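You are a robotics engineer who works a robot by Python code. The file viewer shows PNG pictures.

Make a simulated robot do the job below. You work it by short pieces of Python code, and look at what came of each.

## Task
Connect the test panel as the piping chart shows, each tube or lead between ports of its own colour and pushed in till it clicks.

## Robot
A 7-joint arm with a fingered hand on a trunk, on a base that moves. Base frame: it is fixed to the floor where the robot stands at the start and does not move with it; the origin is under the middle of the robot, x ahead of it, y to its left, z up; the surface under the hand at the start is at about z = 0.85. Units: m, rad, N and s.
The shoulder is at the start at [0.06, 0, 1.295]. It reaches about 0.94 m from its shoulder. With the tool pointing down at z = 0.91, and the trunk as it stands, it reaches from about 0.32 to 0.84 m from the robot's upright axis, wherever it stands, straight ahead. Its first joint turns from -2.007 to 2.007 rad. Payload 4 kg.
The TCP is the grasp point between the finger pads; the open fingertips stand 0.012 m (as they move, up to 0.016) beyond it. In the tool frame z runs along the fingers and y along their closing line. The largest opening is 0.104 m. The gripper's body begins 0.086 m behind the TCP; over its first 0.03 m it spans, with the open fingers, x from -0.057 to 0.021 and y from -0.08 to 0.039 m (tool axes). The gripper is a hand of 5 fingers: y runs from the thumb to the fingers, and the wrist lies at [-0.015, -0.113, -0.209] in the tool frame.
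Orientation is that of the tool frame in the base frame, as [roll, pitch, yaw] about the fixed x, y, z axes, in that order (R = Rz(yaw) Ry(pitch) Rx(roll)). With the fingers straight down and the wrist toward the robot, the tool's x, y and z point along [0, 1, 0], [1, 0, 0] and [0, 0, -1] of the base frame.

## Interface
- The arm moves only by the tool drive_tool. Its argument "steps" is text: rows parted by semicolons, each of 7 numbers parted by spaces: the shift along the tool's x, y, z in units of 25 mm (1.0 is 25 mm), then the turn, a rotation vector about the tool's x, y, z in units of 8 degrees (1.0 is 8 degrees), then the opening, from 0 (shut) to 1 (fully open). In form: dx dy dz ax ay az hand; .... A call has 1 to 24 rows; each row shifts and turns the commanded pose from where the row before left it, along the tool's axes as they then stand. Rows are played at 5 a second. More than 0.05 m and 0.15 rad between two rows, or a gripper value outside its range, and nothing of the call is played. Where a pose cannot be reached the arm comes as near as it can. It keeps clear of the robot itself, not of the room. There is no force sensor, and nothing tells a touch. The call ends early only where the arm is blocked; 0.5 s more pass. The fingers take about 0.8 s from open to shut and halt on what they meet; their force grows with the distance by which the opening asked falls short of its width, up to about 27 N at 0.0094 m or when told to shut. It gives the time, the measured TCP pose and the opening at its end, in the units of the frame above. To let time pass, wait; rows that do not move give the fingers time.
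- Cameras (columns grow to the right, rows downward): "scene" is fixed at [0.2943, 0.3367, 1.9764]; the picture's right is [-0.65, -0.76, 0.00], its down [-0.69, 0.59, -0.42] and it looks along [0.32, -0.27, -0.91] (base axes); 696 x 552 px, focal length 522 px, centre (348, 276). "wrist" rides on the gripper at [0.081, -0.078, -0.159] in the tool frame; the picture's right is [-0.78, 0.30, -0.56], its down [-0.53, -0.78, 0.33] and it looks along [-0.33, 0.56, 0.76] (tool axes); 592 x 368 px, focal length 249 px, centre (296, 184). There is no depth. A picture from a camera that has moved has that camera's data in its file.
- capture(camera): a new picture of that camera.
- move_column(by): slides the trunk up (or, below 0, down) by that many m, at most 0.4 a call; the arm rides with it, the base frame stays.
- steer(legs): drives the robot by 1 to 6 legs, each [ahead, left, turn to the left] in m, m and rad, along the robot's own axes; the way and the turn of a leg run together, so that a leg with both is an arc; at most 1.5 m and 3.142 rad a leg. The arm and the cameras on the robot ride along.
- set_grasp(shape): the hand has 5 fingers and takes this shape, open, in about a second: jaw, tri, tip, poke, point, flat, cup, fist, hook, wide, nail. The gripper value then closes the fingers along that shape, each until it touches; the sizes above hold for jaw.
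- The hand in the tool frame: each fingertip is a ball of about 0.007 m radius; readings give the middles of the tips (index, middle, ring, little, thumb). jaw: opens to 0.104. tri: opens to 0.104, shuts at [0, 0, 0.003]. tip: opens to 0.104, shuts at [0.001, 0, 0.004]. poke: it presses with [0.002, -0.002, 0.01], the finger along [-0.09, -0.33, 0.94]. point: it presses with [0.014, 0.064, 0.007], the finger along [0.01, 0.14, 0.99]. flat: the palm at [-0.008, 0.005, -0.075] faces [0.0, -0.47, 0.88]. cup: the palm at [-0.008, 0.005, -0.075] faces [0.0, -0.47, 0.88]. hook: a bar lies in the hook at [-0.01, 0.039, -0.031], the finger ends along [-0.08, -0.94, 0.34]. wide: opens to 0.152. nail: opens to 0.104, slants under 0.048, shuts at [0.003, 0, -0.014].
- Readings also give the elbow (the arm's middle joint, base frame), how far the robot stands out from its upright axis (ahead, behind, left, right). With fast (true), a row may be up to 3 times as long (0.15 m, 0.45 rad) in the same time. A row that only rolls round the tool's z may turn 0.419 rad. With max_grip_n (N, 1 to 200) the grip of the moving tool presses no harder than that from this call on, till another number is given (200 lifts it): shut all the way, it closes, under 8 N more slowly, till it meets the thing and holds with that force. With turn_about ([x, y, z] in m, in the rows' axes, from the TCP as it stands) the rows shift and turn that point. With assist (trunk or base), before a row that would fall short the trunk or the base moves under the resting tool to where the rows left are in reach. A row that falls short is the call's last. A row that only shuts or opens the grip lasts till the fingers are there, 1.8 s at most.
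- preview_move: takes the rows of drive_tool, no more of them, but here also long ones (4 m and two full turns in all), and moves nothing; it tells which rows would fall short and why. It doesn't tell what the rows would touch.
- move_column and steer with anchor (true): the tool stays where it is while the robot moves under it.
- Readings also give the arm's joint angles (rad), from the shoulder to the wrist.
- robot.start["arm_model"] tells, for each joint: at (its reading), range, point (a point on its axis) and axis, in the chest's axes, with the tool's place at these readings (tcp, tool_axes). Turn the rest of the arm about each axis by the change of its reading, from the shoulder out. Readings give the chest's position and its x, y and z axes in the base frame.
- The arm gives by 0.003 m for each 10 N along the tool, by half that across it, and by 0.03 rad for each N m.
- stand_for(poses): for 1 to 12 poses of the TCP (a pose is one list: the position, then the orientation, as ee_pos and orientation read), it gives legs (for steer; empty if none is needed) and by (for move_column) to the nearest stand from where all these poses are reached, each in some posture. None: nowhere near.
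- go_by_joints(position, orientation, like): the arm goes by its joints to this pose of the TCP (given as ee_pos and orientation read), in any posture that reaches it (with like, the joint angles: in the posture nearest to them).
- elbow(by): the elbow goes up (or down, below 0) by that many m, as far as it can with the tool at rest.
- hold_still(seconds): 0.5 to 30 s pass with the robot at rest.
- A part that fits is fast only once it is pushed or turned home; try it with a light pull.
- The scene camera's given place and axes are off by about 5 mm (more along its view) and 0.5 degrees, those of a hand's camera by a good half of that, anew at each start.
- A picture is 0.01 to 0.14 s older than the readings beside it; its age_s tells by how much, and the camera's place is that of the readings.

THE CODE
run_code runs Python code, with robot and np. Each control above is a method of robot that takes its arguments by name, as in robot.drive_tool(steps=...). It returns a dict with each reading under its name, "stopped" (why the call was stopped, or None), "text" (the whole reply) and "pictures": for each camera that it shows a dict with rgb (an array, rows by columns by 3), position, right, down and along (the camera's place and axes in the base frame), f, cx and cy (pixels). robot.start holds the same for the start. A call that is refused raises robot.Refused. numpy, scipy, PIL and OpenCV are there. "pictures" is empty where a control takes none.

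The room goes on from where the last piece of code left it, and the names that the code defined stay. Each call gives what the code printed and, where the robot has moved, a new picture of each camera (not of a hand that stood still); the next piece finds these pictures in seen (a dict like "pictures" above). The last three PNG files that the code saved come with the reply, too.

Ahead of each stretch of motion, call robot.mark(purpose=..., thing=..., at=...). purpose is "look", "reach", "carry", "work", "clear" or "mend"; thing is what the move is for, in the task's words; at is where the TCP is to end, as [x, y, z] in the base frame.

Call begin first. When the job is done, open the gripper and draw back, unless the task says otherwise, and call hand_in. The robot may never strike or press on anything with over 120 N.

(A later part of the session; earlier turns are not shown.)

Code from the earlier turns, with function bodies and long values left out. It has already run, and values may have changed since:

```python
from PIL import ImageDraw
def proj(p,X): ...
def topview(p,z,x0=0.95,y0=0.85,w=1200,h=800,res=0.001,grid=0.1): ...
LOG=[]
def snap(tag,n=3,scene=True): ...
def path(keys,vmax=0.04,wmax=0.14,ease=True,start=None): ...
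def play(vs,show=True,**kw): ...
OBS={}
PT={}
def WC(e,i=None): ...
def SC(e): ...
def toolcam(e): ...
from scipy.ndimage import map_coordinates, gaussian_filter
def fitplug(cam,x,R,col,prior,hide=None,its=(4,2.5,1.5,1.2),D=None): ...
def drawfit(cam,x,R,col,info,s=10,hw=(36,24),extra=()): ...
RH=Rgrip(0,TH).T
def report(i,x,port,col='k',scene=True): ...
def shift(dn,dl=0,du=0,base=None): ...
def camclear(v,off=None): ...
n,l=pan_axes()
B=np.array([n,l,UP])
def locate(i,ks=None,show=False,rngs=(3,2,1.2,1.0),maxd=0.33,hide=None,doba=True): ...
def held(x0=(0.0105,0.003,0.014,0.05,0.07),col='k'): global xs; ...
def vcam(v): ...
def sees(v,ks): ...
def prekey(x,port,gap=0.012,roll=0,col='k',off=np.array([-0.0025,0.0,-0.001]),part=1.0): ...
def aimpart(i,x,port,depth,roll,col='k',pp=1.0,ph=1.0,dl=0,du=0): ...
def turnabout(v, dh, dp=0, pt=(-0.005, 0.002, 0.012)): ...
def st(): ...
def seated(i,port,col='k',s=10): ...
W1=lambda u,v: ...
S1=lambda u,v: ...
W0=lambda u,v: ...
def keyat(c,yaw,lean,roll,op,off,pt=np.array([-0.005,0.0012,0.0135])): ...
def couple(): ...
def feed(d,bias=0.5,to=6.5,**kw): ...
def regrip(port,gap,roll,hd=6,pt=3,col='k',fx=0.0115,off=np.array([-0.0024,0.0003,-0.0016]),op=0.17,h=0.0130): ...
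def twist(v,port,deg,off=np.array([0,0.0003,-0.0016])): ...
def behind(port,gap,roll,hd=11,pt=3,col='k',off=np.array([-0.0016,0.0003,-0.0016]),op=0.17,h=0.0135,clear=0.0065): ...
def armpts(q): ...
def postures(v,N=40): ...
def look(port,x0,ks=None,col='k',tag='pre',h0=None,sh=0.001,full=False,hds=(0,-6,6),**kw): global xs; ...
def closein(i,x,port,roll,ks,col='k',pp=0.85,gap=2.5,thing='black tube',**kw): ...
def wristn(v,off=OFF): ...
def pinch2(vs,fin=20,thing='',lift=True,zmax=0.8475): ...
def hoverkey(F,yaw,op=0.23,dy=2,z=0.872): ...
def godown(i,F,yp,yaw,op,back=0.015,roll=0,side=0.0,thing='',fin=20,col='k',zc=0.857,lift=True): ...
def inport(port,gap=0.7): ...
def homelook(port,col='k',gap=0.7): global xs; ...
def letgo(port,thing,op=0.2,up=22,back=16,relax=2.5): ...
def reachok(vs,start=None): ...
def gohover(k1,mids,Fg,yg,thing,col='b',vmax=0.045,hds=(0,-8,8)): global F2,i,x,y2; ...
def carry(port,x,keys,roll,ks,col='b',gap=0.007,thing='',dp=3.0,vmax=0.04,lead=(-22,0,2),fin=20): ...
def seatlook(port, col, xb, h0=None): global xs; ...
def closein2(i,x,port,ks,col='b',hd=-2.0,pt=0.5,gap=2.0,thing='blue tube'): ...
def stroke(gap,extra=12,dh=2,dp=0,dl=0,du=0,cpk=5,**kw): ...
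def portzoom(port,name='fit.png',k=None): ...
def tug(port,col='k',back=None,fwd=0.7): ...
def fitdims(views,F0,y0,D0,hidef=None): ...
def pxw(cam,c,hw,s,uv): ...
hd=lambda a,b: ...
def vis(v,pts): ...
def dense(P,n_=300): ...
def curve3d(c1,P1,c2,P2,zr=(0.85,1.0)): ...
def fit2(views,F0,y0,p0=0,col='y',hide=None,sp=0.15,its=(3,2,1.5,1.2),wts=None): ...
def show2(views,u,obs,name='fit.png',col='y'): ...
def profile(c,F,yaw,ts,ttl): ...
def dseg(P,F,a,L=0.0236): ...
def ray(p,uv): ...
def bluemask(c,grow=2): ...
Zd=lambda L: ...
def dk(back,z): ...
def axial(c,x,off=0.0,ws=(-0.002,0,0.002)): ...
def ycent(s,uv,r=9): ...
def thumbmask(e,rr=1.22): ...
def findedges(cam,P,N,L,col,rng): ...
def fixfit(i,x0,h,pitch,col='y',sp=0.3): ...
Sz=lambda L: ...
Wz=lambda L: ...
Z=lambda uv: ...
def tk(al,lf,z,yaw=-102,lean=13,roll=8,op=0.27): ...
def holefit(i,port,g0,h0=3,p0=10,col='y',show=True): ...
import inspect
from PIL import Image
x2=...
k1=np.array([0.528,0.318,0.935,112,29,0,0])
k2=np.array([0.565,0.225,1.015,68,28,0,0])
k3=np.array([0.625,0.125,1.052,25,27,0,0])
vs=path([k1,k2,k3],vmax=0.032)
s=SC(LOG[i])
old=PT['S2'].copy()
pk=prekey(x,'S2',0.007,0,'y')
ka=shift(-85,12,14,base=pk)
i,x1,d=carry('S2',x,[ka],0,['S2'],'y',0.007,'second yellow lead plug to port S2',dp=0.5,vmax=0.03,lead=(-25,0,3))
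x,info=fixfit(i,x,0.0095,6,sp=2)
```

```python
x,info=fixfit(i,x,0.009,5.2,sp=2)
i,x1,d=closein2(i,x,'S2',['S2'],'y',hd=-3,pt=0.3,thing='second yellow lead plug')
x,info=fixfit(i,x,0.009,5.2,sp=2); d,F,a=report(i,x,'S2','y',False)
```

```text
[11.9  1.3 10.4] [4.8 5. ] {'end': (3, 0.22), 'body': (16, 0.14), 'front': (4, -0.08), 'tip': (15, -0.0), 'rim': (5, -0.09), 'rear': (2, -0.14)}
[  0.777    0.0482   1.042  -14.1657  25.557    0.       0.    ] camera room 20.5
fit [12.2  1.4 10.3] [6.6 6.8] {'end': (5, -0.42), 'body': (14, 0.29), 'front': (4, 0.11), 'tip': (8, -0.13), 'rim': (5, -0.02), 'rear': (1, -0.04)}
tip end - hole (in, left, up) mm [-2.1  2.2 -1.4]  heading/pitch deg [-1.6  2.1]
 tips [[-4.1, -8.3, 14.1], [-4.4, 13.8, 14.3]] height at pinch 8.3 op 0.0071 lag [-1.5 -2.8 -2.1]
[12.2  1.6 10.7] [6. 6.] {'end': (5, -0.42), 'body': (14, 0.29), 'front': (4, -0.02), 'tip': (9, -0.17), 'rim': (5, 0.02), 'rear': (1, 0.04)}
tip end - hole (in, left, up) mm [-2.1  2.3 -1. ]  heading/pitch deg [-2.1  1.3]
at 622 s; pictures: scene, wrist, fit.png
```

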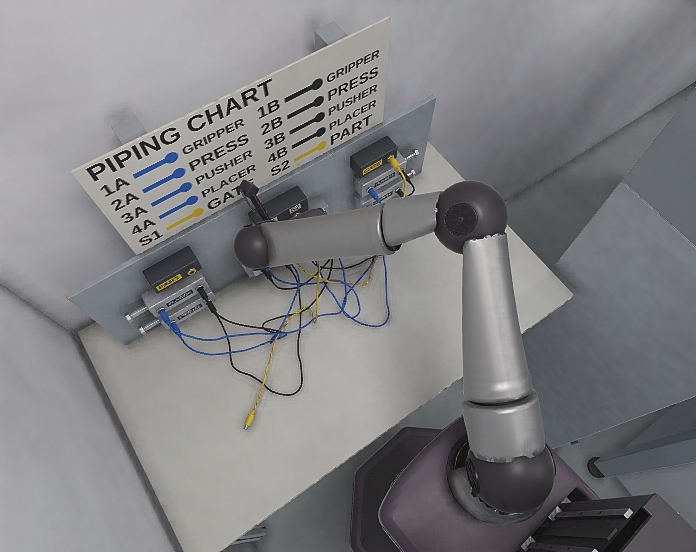

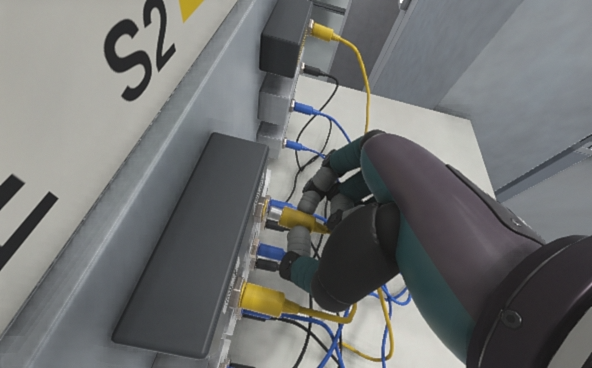

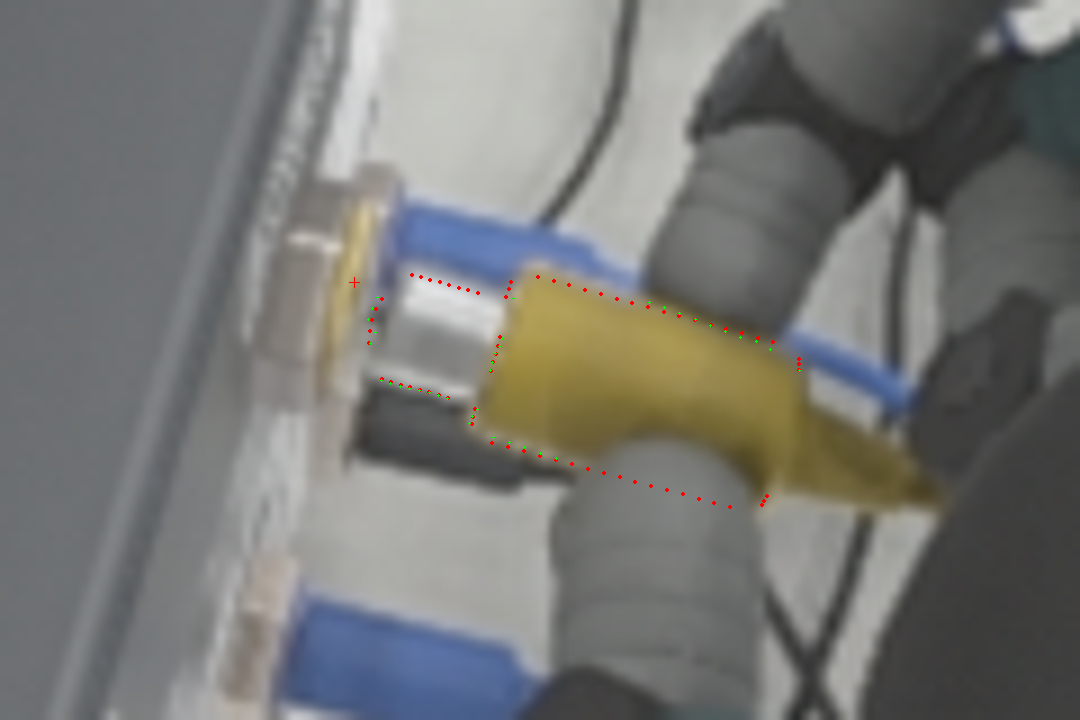

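```python
d2=np.array([-2.1,1.7,-0.9])*1e-3
feed(d2,bias=0,to=4.5,show=False); st()
e=snap('s2-in'); i=len(LOG)-1
u=holefit(i,'S2',6.5,-2,1)
```

```text
lag [-4.7 -1.8 -2. ] pos [ 769.3  128.  1040.6] tips [[-4.5, -9.2, 13.4], [-6.7, 12.7, 14.7]] op 0.0072
ring off px [ 1.7 -1.2] 38 0.13
gap 8.5 front off [ 0.4 -0.6] heading/pitch [3.1 3.3] {'body': (15, 0.29), 'front': (2, 0.02), 'tip': (7, -0.18), 'rim': (5, -0.0)}
in hand [10.4  1.4  9.4] tips [[-4.5, -9.2, 13.4], [-6.7, 12.7, 14.7]] pinch off axis (l,z) [3.  5.4]
at 623 s; pictures: scene, wrist, fit.png
```

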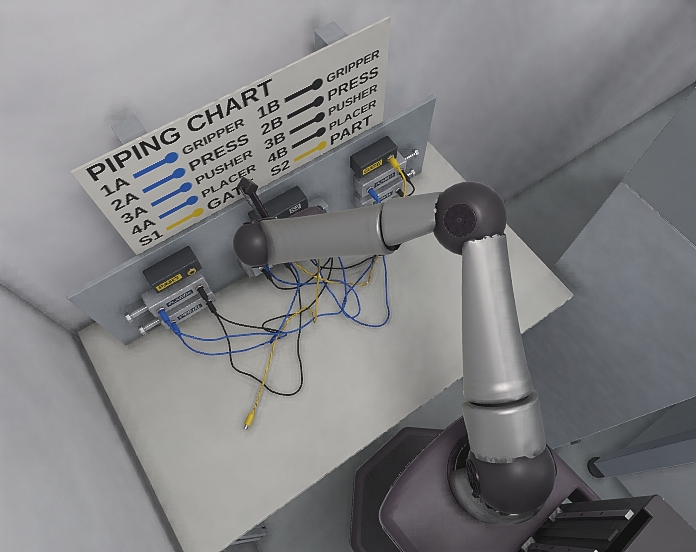

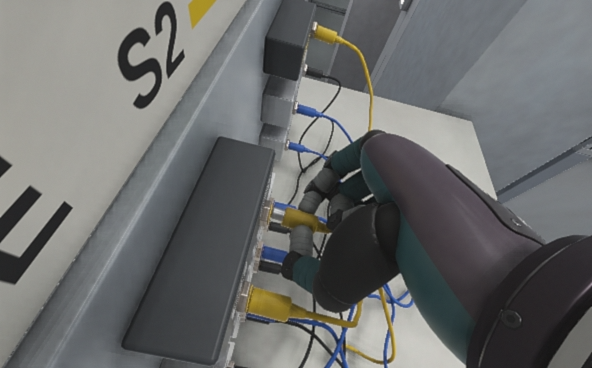

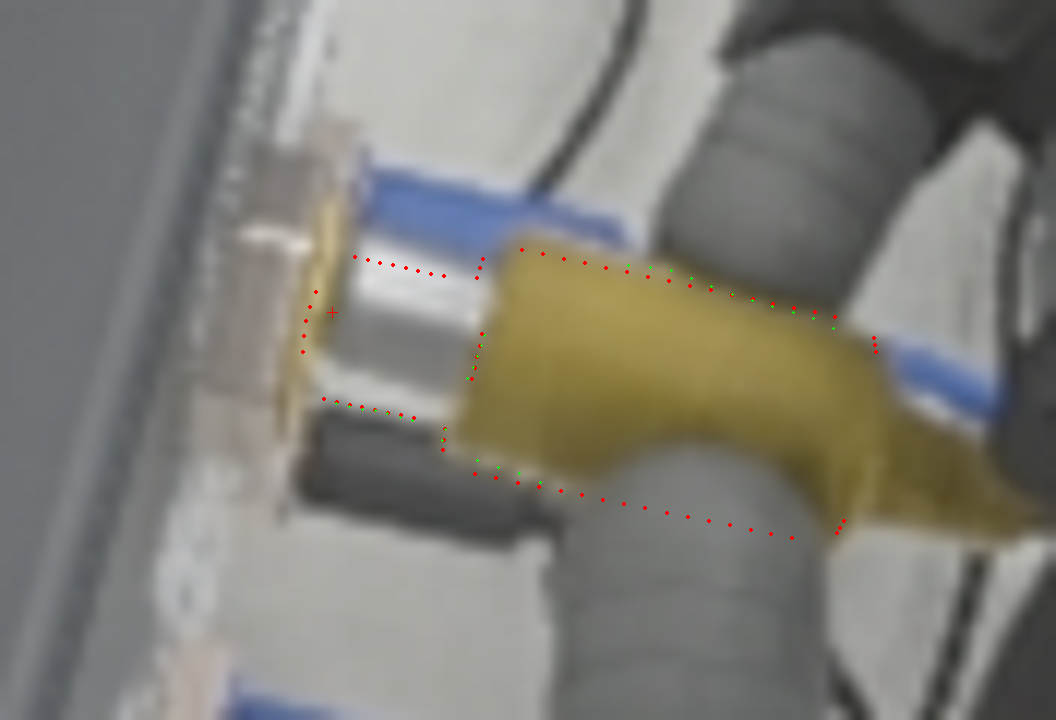

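```python
for k in range(272,len(LOG)):
    e=LOG[k]; print(k,e['tag'],(B@e['p']*1e3).round(1),e['op'],(e['tips'][[0,4]]@RH*1e3).round(1).tolist())
def crop(k,box=(258,185,342,255),s=7,g=0.75):
    a=(255*(LOG[k]['w']['rgb']/255.)**g).astype(np.uint8); im=Image.fromarray(a).crop(box); im=im.resize((im.width*s,im.height*s),Image.BICUBIC); d=ImageDraw.Draw(im); d.text((4,4),str(k)+LOG[k]['tag'],fill='red')
    for X in range(260,342,10):
        for Y in range(190,255,10): d.ellipse([(X-box[0])*s-1,(Y-box[1])*s-1,(X-box[0])*s+1,(Y-box[1])*s+1],fill='red')
    return im
N=len(LOG); ims=[crop(k) for k in (N-5,N-4,N-3,N-2,N-1,N-14)]
W=Image.new('RGB',(588*3,490*2)); [W.paste(im,(588*(k%3),490*(k//3))) for k,im in enumerate(ims)]; W.save('cmp.png')
```

```text
272 held [554.9  85.2 860.9] 0.006 [[-3.4, -8.6, 13.3], [-5.6, 14.5, 13.6]]
273 preS1 [ 764.2  182.9 1036.9] 0.0053 [[-1.5, -9.5, 14.2], [-5.7, 13.7, 12.4]]
274 preS1 [ 768.1  183.7 1039.7] 0.0054 [[-2.0, -9.0, 13.9], [-5.9, 13.9, 13.2]]
275 inS1 [ 774.7  183.3 1039.6] 0.0054 [[-4.1, -9.3, 12.4], [-5.4, 13.2, 14.2]]
276 inS1 [ 787.1  183.5 1039. ] 0.0054 [[-4.5, -9.3, 13.4], [-9.1, 11.5, 13.6]]
277 inS1 [ 787.1  183.5 1039. ] 0.0054 [[-4.5, -9.3, 13.4], [-9.1, 11.5, 13.6]]
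278 now [ 783.1  184.1 1038.1] 0.005 [[-2.7, -9.4, 12.9], [-7.4, 12.9, 14.2]]
279 a2look [606.4  63.4 984.4] 0.024 [[-5.4, -18.8, 12.1], [-5.6, 19.7, 14.2]]
280 hover [719.7  42.2 871.5] 0.0235 [[-5.4, -18.8, 12.1], [-5.6, 19.7, 14.2]]
281 held [727.1  42.8 862.9] 0.0058 [[-3.9, -10.6, 12.8], [-8.7, 9.1, 14.1]]
282 pre4A [760.1  79.5 957.2] 0.0065 [[-2.9, -10.9, 13.1], [-6.2, 9.8, 13.5]]
283 pre4A [761.2  83.2 958.5] 0.0065 [[-2.9, -10.9, 13.1], [-6.2, 9.8, 13.5]]
284 in4A [769.3  82.  957.9] 0.006 [[-3.5, -10.9, 12.8], [-6.2, 9.8, 13.5]]
285 in4A [782.7  81.7 958.8] 0.0075 [[-4.0, -11.3, 13.4], [-10.5, 8.8, 13.4]]
286 now [780.4  81.9 958.7] 0.0063 [[-4.0, -11.3, 13.4], [-8.3, 8.8, 14.4]]
287 in4A [780.4  81.9 958.7] 0.0063 [[-4.0, -11.3, 13.4], [-8.3, 8.8, 14.4]]
288 a2grip [646.6  19.5 846.5] 0.0261 [[-5.2, -21.7, 11.8], [-4.6, 21.0, 14.6]]
289 a2out [610.9 -55.2 848.4] 0.0066 [[-3.1, -9.7, 13.6], [-5.2, 14.6, 14.9]]
290 held [611.3 -54.5 860.4] 0.0059 [[-4.2, -9.4, 12.7], [-4.9, 12.8, 14.1]]
291 preGATE [ 759.5 -113.8 1055.1] 0.0056 [[-4.2, -9.4, 12.7], [-4.9, 12.8, 14.1]]
292 preGATE [ 768.5 -114.2 1054. ] 0.0056 [[-4.2, -9.4, 12.7], [-4.9, 12.8, 14.1]]
293 inGATE [ 773.9 -114.5 1053.8] 0.0056 [[-4.2, -9.4, 12.7], [-4.9, 12.8, 14.1]]
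294 inGATE [ 782.1 -115.1 1051. ] 0.006 [[-3.0, -9.1, 14.1], [-11.6, 12.0, 11.4]]
295 inGATE [ 782.1 -115.1 1051. ] 0.006 [[-3.0, -9.1, 14.1], [-11.6, 12.0, 11.4]]
296 inGATE [ 781.9 -113.8 1052.8] 0.0058 [[-2.8, -9.7, 12.9], [-11.6, 12.0, 11.4]]
297 inGATE [ 781.5 -115.2 1053.7] 0.0052 [[-2.8, -9.7, 12.9], [-9.4, 12.6, 13.4]]
298 inGATE [ 781.2 -113.3 1053.8] 0.0051 [[-1.9, -9.2, 11.9], [-9.4, 12.6, 13.4]]
299 inGATE [ 772.4 -112.4 1050.5] 0.0201 [[-4.7, -17.9, 11.8], [-5.7, 18.1, 13.7]]
300 inGATE [ 773.7 -111.9 1053.3] 0.008 [[-2.6, -9.7, 13.1], [-5.0, 13.4, 14.9]]
301 gate-pre [ 773.7 -111.9 1053.3] 0.008 [[-2.6, -9.7, 13.1], [-5.0, 13.4, 14.9]]
302 gate-2 [ 782.7 -112.8 1054.2] 0.0058 [[-2.6, -9.7, 13.1], [-7.7, 12.0, 13.6]]
303 now [ 781.2 -113.  1052.3] 0.0053 [[-2.6, -9.7, 13.1], [-5.7, 13.3, 14.0]]
304 y1 [ 781.2 -113.  1052.3] 0.0053 [[-2.6, -9.7, 13.1], [-5.7, 13.3, 14.0]]
305 y1 [ 781.2 -113.  1052.3] 0.0053 [[-2.6, -9.7, 13.1], [-5.7, 13.3, 14.0]]
306 hover [494.1 364.3 867.7] 0.0244 [[-5.1, -19.3, 13.2], [-5.2, 20.2, 14.3]]
307 hover [485.3 390.8 867.5] 0.0262 [[-5.0, -19.9, 12.0], [-6.0, 21.3, 14.9]]
308 held [484.1 391.  861.7] 0.0076 [[-4.6, -10.2, 13.0], [-4.9, 13.6, 14.4]]
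309 held [ 606.9  190.5 1049.4] 0.0068 [[-4.6, -10.2, 13.0], [-4.8, 13.0, 15.3]]
310 preS2 [ 762.1  126.6 1038.7] 0.0071 [[-4.1, -8.3, 14.1], [-4.4, 13.8, 14.3]]
311 preS2 [ 765.8  128.7 1039.9] 0.0071 [[-4.1, -8.3, 14.1], [-4.4, 13.8, 14.3]]
312 s2-in [ 769.3  128.  1040.6] 0.0072 [[-4.5, -9.2, 13.4], [-6.7, 12.7, 14.7]]
at 623 s; pictures: cmp.png
```

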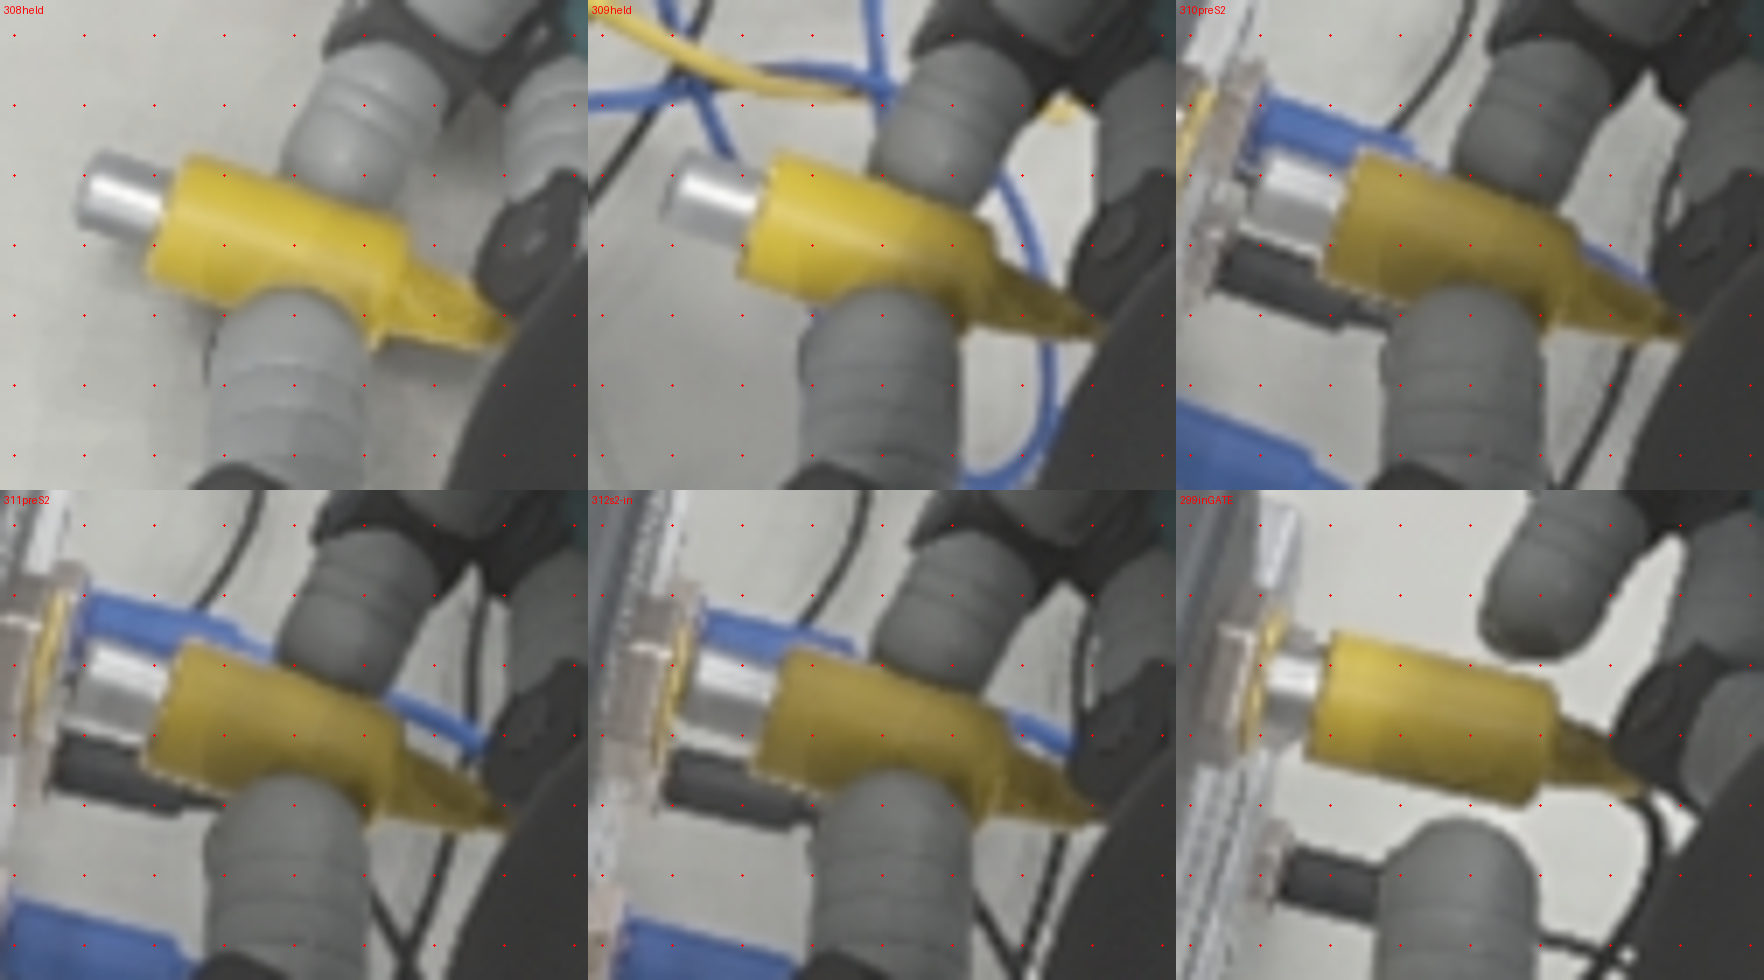

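```python
robot.mark(purpose='mend',thing='second yellow lead plug into port S2',at=[float(a) for a in shift(10,-0.6,-2.6)[:3]])
play([shift(-4.5,-0.2,-0.8),shift(-5,-0.6,-2.4),shift(-2,-0.6,-2.4),shift(0.5,-0.6,-2.6)],show=False); st()
e=snap('s2-in'); i=len(LOG)-1
u=holefit(i,'S2',6.5,-2,1)
```

```text
lag [-4.4 -2.4 -2.3] pos [ 770.   126.8 1037.7] tips [[-2.0, -10.1, 14.6], [-7.0, 11.8, 15.3]] op 0.0078
ring off px [-0.2  0.4] 30 0.12
gap 8.4 front off [ 0.5 -0.5] heading/pitch [2.1 3. ] {'body': (13, 0.21), 'front': (2, 0.02), 'tip': (6, -0.12), 'rim': (5, -0.08)}
in hand [10.   2.2 12.2] tips [[-2.0, -10.1, 14.6], [-7.0, 11.8, 15.3]] pinch off axis (l,z) [1.1 3.5]
at 625 s; pictures: scene, wrist, fit.png
```

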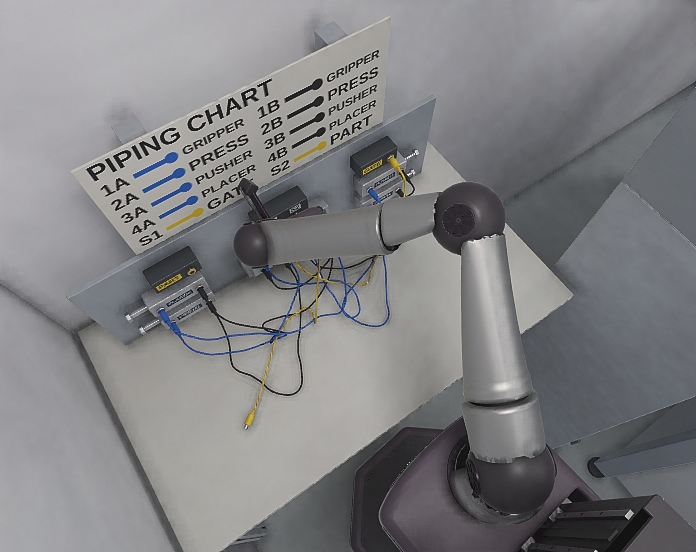

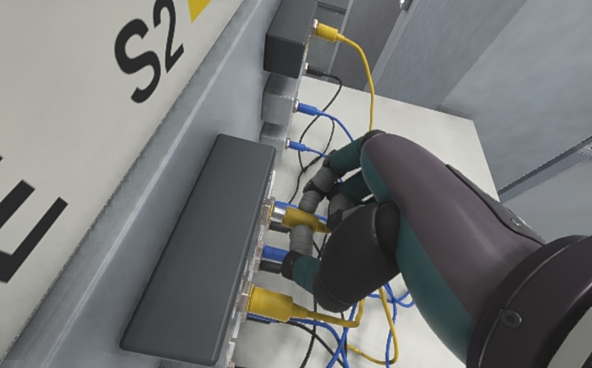

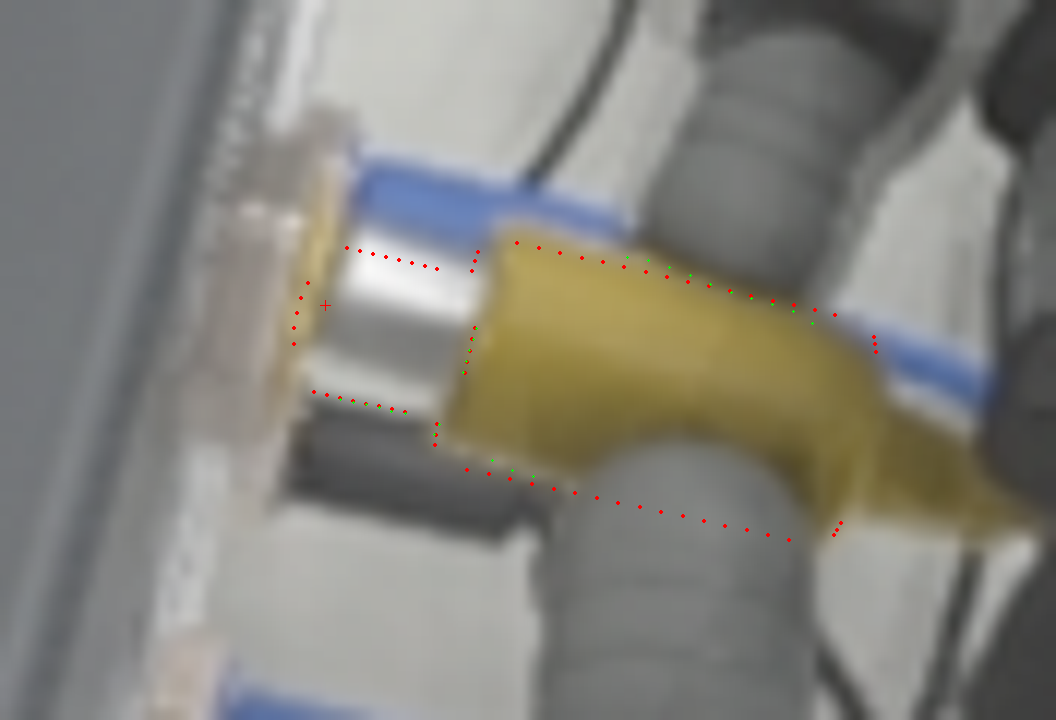

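```python
e=snap('s2-in',n=5); i=len(LOG)-1
for k in (273,274,275,291,292,293,310,311):
    e_=LOG[k]; print(k,e_['tag'],(B@e_['p']*1e3).round(1),None if 'cmd' not in e_ else ((B@(e_['p']-e_['cmd'][:3])*1e3).round(1),e_['cmd'][3:6].round(1)),None if 'x' not in e_ else ((e_['x'][:3]*1e3).round(1),np.degrees(e_['x'][3:]).round(1)))
ims=[crop(k,box=(250,185,334,255)) for k in (274,275,292,293,312,i)]
W=Image.new('RGB',(588*3,490*2)); [W.paste(im,(588*(k%3),490*(k//3))) for k,im in enumerate(ims)]; W.save('cmp.png')
```

```text
273 preS1 [ 764.2  182.9 1036.9] (array([-1.2, -1.2, -3.5]), array([-10.8,  26.3,   0. ])) (array([9. , 2. , 9.7]), array([7.4, 5.4]))
274 preS1 [ 768.1  183.7 1039.7] (array([-1.7, -1.1, -2.6]), array([-14.5,  23.7,   0. ])) (array([ 8.8,  2.9, 10.8]), array([5.4, 6. ]))
275 inS1 [ 774.7  183.3 1039.6] None None
291 preGATE [ 759.5 -113.8 1055.1] (array([-1.1, -1.5, -2.4]), array([-4.8, 22.3,  0. ])) (array([10.6, -0.8,  5.7]), array([-3.6,  3. ]))
292 preGATE [ 768.5 -114.2 1054. ] (array([-1.1, -2. , -2.2]), array([-3.4, 28.3,  0. ])) (array([10.8, -0.5,  6.4]), array([-1.7,  4.9]))
293 inGATE [ 773.9 -114.5 1053.8] None None
310 preS2 [ 762.1  126.6 1038.7] (array([-0.8, -2.6, -2.1]), array([-8., 24.,  0.])) (array([12. ,  1.2, 10. ]), array([4.8, 4.9]))
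311 preS2 [ 765.8  128.7 1039.9] (array([-1.5, -2.8, -2.1]), array([-14.2,  25.6,   0. ])) (array([12.2,  1.4, 10.3]), array([6.6, 6.8]))
at 625 s; pictures: cmp.png
```

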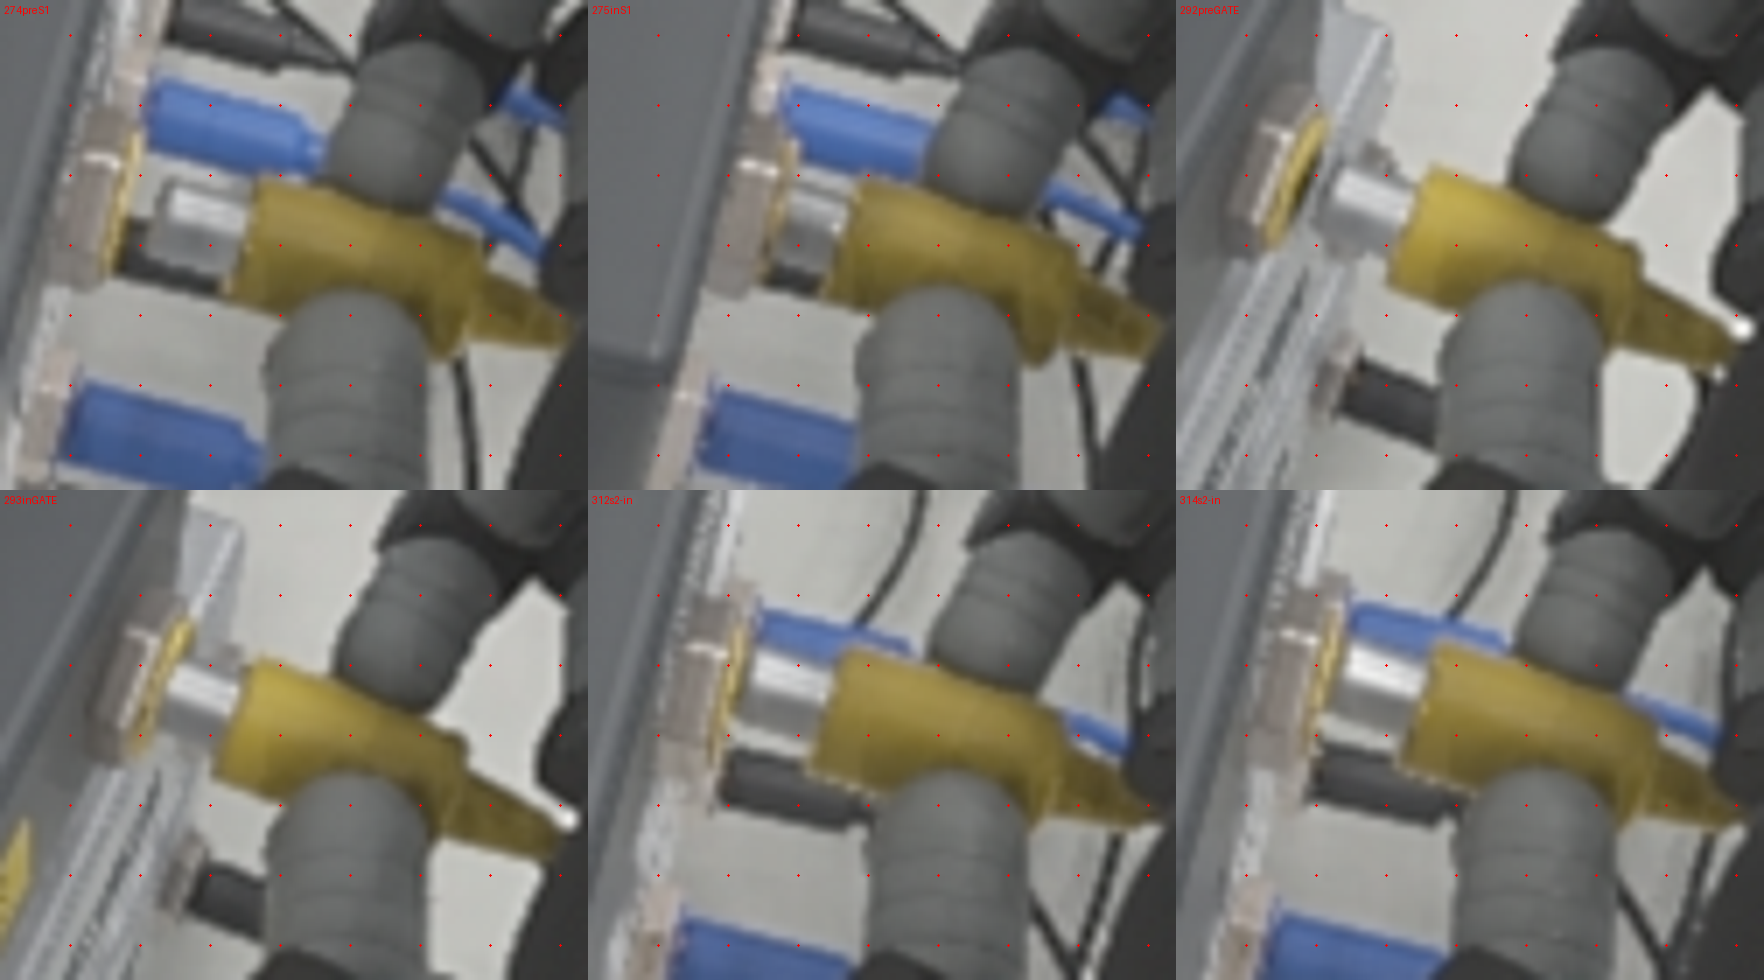

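```python
for k,x0 in ((272,(0.009,0.002,0.011,0.05,0.03)),(290,(0.011,0.0,0.009,-0.03,0.03)),(308,(0.0114,0.001,0.011,0,0.03)),(309,(0.0114,0.001,0.011,0,0.08))):
    print(k,LOG[k]['op'],end=' '); xx,inf=fitplug(toolcam(LOG[k]),np.array(x0),RH,'y',lambda x:[(x[4]-0.05)/0.2],thumbmask(LOG[k]),its=(4,3,2,1.5,1.2)); print((xx[:3]*1e3).round(1),np.degrees(xx[3:]).round(1),'h',round((xx[2]-(xx[0]+0.0045)*np.sin(xx[4]))*1e3,1),len(inf['m']))
for k,port,g0 in ((275,'S1',7.3),(293,'GATE',7),(301,'GATE',5.4),(312,'S2',9),(314,'S2',9)):
    print('--',k); holefit(k,port,g0,0,2,show=False)
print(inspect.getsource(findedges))
```

```text
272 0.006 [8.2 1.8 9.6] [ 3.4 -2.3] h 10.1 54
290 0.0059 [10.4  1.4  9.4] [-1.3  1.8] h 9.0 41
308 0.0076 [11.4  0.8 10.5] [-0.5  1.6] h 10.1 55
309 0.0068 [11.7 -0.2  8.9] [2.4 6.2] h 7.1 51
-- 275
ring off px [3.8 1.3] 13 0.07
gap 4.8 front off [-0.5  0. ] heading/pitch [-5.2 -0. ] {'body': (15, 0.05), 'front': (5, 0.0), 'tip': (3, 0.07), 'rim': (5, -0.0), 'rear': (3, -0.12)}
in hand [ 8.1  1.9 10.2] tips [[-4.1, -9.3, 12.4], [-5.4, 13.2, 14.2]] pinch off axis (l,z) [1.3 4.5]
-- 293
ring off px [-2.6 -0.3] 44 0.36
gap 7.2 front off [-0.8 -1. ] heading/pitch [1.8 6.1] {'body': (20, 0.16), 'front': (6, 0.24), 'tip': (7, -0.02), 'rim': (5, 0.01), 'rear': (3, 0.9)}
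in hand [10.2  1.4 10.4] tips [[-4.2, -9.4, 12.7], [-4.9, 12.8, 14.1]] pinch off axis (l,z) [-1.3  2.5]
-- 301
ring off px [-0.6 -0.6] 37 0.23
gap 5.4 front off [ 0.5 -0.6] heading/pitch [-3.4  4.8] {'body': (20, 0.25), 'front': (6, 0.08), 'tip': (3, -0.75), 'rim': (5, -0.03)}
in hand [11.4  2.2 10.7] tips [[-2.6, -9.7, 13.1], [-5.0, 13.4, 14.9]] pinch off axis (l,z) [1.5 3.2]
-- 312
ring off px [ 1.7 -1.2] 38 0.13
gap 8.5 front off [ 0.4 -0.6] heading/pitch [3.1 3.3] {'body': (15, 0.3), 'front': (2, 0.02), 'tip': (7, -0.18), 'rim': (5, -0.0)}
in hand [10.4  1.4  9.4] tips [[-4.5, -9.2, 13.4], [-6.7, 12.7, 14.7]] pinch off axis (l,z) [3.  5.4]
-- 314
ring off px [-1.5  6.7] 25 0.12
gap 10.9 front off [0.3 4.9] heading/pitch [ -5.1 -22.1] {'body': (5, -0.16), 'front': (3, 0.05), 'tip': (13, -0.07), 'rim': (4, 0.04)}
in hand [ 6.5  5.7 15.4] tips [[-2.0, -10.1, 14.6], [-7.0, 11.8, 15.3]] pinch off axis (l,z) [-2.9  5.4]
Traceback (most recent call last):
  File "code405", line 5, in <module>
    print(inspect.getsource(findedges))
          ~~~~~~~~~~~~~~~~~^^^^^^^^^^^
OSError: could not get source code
at 625 s; pictures: none, as the robot has not moved
```

```python
def strip(k,port,name=None,s=20):
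    e=LOG[k]; c=WC(e,k); P=PT[port]
    # rectify onto the plane through the port that contains n and faces the camera
    los=c['position']-P; los-=n*(los@n); los/=np.linalg.norm(los); t=np.cross(los,n)
    A,T=np.meshgrid(np.arange(-8,36,1/s),np.arange(-14,14,1/s)); X=P-A[...,None]*1e-3*n+T[...,None]*1e-3*t
    U=proj(c,X.reshape(-1,3)); a=e['w']['rgb'].astype(float)
    im=np.stack([map_coordinates(a[...,j],[U[:,1]-.5,U[:,0]-.5],order=3).reshape(A.shape) for j in range(3)],-1)
    I=Image.fromarray((255*(np.clip(im,0,255)/255)**0.8).astype(np.uint8)); d=ImageDraw.Draw(I)
    for tt in range(-12,13,2):
        for aa in range(-6,36,2): d.point([((aa+8)*s,(tt+14)*s),((aa+8)*s+1,(tt+14)*s),((aa+8)*s,(tt+14)*s+1),((aa+8)*s+1,(tt+14)*s+1)],fill='red' if tt and aa else 'lime')
    d.text((4,4),str(k),fill='red'); print(k,'t dir',(B@t).round(2),'los',(B@los).round(2)); return I,im
ims=[strip(k,p_)[0] for k,p_ in ((311,'S2'),(312,'S2'),(314,'S2'),(275,'S1'))]
W=Image.new('RGB',(880*2,560*2)); [W.paste(im,(880*(k%2),560*(k//2))) for k,im in enumerate(ims)]; W.save('cmp.png')
```

```text
311 t dir [-0.    0.9  -0.45] los [-0.    0.45  0.9 ]
312 t dir [ 0.    0.91 -0.43] los [-0.    0.43  0.91]
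314 t dir [ 0.    0.9  -0.44] los [-0.    0.44  0.9 ]
275 t dir [-0.    0.91 -0.42] los [0.   0.42 0.91]
at 625 s; pictures: cmp.png
```

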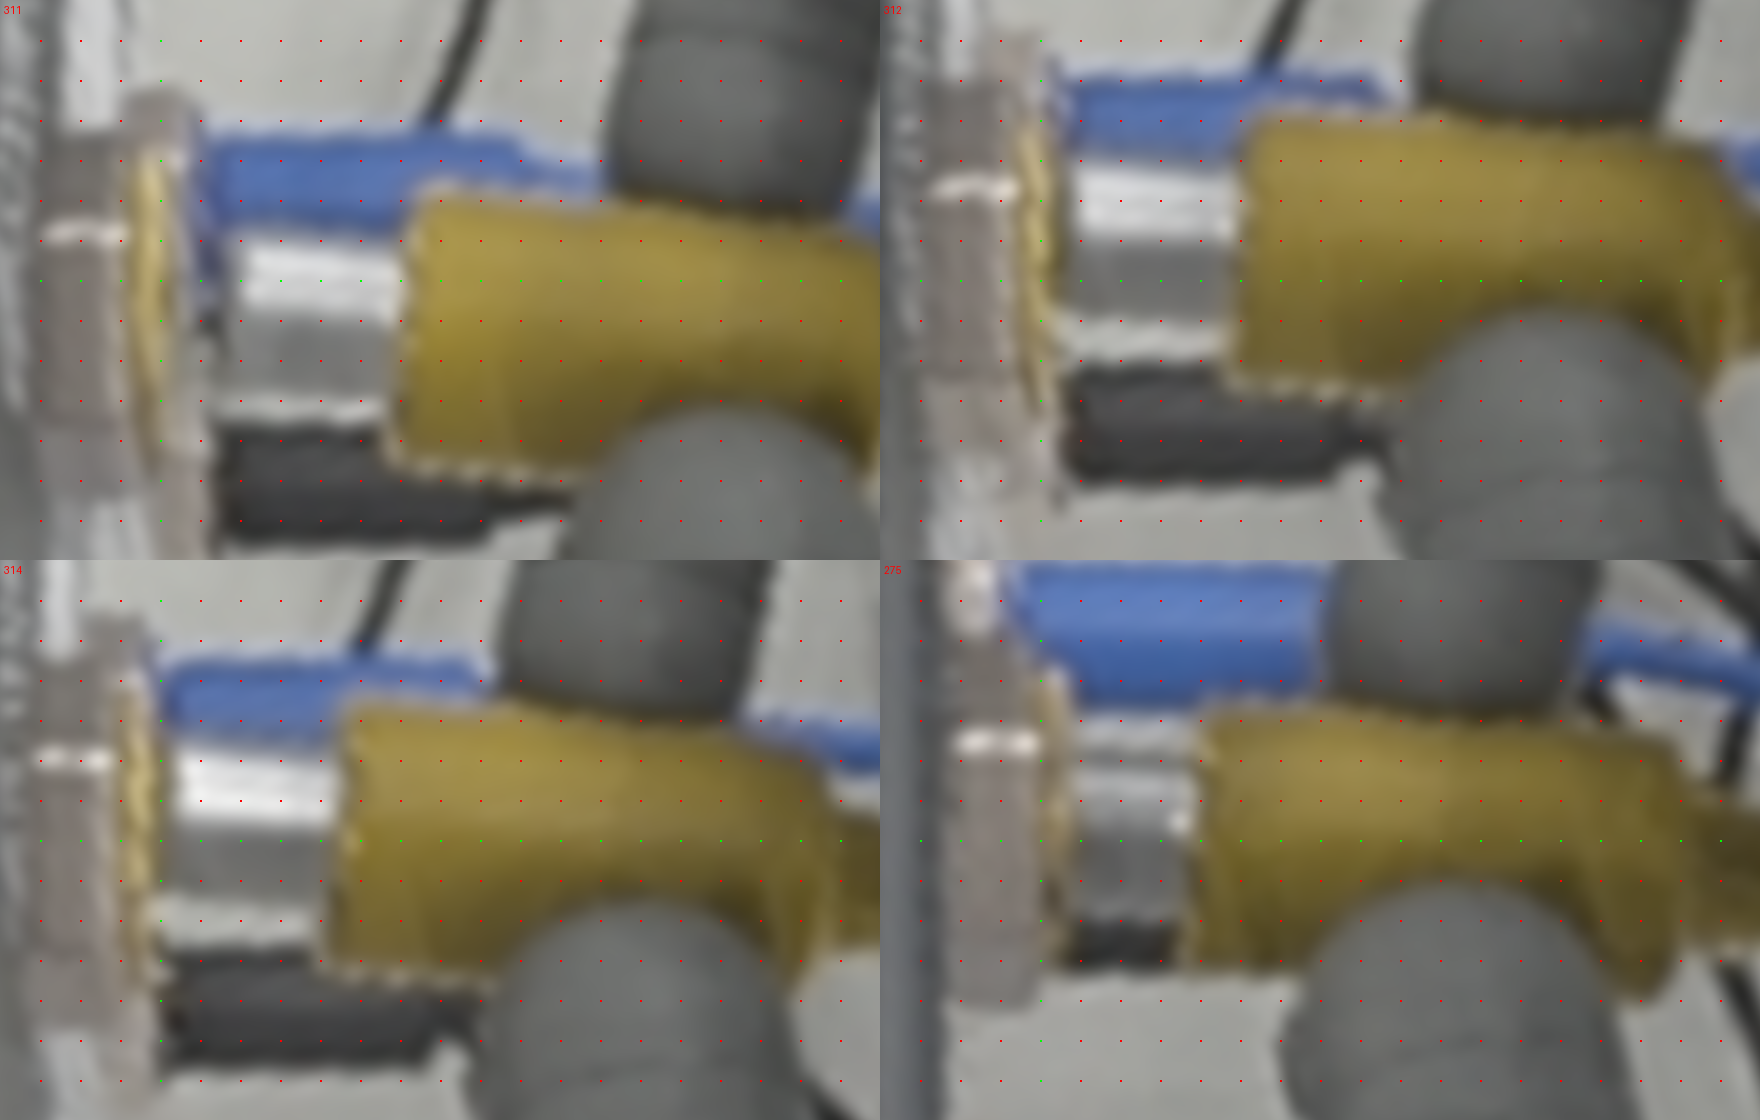

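```python
robot.mark(purpose='mend',thing='second yellow lead plug into port S2',at=[float(a) for a in shift(8,2.1,1.3)[:3]])
play([shift(-4,0.2,0.2),shift(-6.5,1.0,0.7),shift(-6.5,2.1,1.3)],show=False); st()
e=snap('s2-pre',n=5); i=len(LOG)-1
ims=[strip(k,p_)[0] for k,p_ in ((i,'S2'),(275,'S1'))]
W=Image.new('RGB',(880*2,560)); [W.paste(im,(880*(k%2),560*(k//2))) for k,im in enumerate(ims)]; W.save('cmp.png')
```

```text
lag [-1.  -2.  -2.7] pos [ 766.9  129.3 1038.6] tips [[-3.7, -10.0, 14.2], [-3.4, 12.7, 15.3]] op 0.0068
315 t dir [ 0.    0.9  -0.44] los [0.   0.44 0.9 ]
275 t dir [-0.    0.91 -0.42] los [0.   0.42 0.91]
at 626 s; pictures: scene, wrist, cmp.png
```

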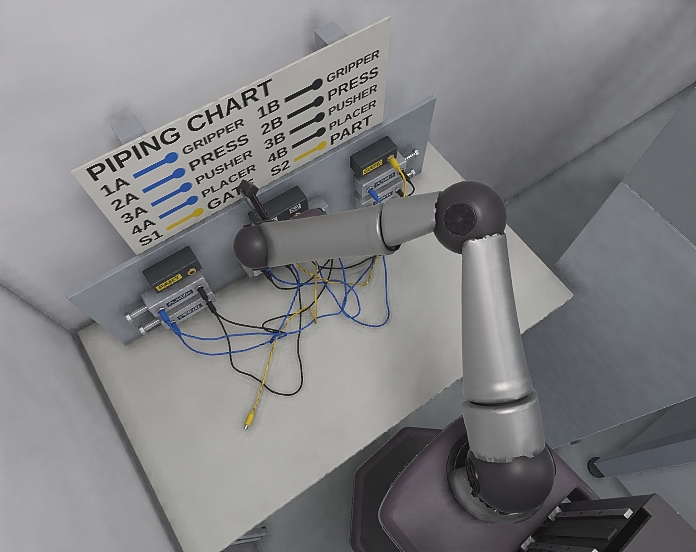

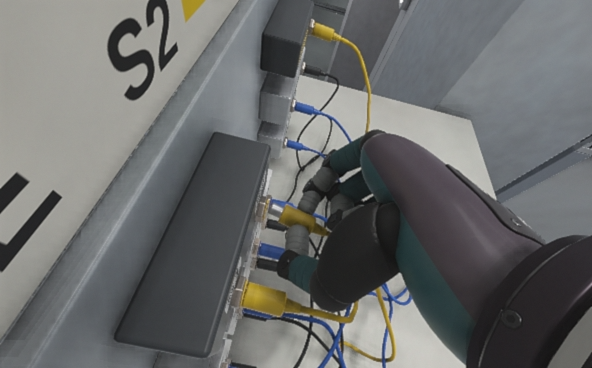

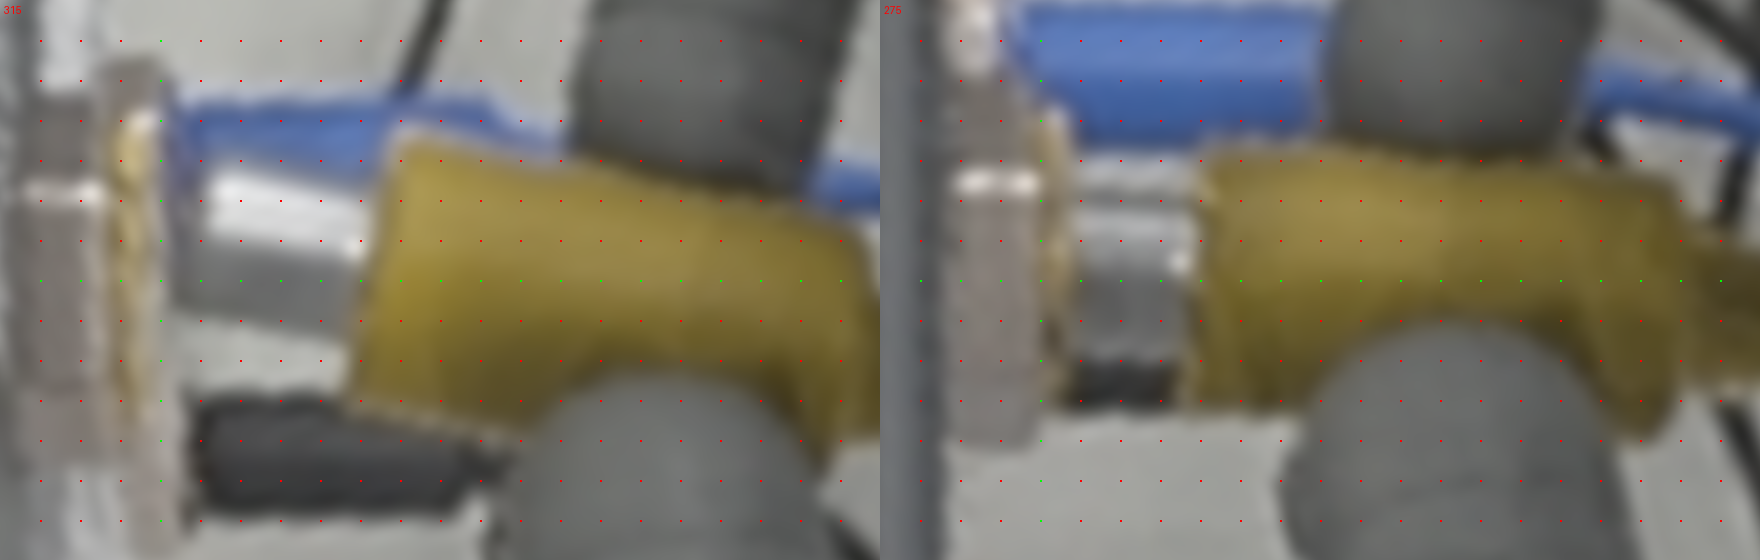

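```python
def hfit(k,x0,h=0.0101,sh=0.0007,sp=20,its=(2.5,2,1.5,1.2,1.0)):
    e=LOG[k]
    def pr(x): return list(np.ones(4)*(x[2]-(x[0]+0.004)*np.sin(x[4])-h)/sh)+[(x[4]-x0[4])/np.radians(sp)]
    x,info=fitplug(toolcam(e),np.array(x0,float),RH,'y',pr,thumbmask(e),its=its)
    print(k,(x[:3]*1e3).round(1),np.degrees(x[3:]).round(1),'y at pinch',round((x[1]-(x[0]+0.004)*np.sin(x[3]))*1e3,1),{str(k):v for k,v in info['res'].items()}); return x,info
ims=[]
for k in (310,311,315):
    for hh,pp in ((3,5),(3,11),(-2,5)):
        x0=np.array([0.012,0.0012+0.016*np.radians(hh),0.0101+0.016*np.radians(pp),np.radians(hh),np.radians(pp)])
        xx,inf=hfit(k,x0)
    ims.append(drawfit(toolcam(LOG[k]),xx,RH,'y',inf,s=12,hw=(36,26)))
W=Image.new('RGB',(864*2,624*2)); [W.paste(im,(864*(k%2),624*(k//2))) for k,im in enumerate(ims)]; W.save('cmp.png')
```

```text
310 [11.8  1.6 10.9] [4.1 3.3] y at pinch 0.5 {'end': (4, 0.06), 'body': (16, 0.11), 'front': (3, -0.11), 'tip': (15, 0.04), 'rim': (5, 0.09), 'rear': (2, 0.01)}
310 [11.8  1.6 11. ] [4.1 3.4] y at pinch 0.5 {'end': (4, 0.06), 'body': (16, 0.11), 'front': (3, -0.11), 'tip': (15, 0.04), 'rim': (5, 0.09), 'rear': (2, 0.01)}
310 [11.8  1.5 10.8] [3.9 3. ] y at pinch 0.5 {'end': (3, 0.11), 'body': (16, 0.09), 'front': (3, -0.12), 'tip': (15, 0.04), 'rim': (5, 0.12), 'rear': (2, 0.01)}
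311 [12.   2.2 12. ] [6.4 6.9] y at pinch 0.4 {'end': (5, -0.29), 'body': (13, 0.35), 'front': (4, 0.08), 'tip': (11, -0.16), 'rim': (5, -0.05)}
311 [12.   2.2 12. ] [6.4 7. ] y at pinch 0.4 {'end': (5, -0.28), 'body': (13, 0.35), 'front': (4, 0.09), 'tip': (11, -0.16), 'rim': (5, -0.05)}
311 [12.2  2.  13.7] [ 4.7 12.9] y at pinch 0.6 {'end': (5, -0.02), 'body': (15, -0.2), 'tip': (5, 0.14), 'rim': (5, -0.0), 'rear': (3, 0.05)}
315 [11.9  1.7 11.5] [3.9 4.9] y at pinch 0.6 {'end': (4, -0.08), 'body': (6, -0.09), 'front': (3, 0.7), 'tip': (8, -0.02), 'rim': (5, -0.31), 'rear': (1, -0.1)}
315 [11.9 -0.4 12.3] [-3.   8.2] y at pinch 0.4 {'end': (3, -0.23), 'body': (14, -0.09), 'front': (3, 0.2), 'tip': (8, 0.13), 'rim': (5, 0.17), 'rear': (3, 0.39)}
315 [11.9 -0.4 12.3] [-3.   8.3] y at pinch 0.4 {'end': (3, -0.23), 'body': (14, -0.1), 'front': (3, 0.23), 'tip': (8, 0.14), 'rim': (5, 0.17), 'rear': (3, 0.4)}
at 626 s; pictures: cmp.png
```

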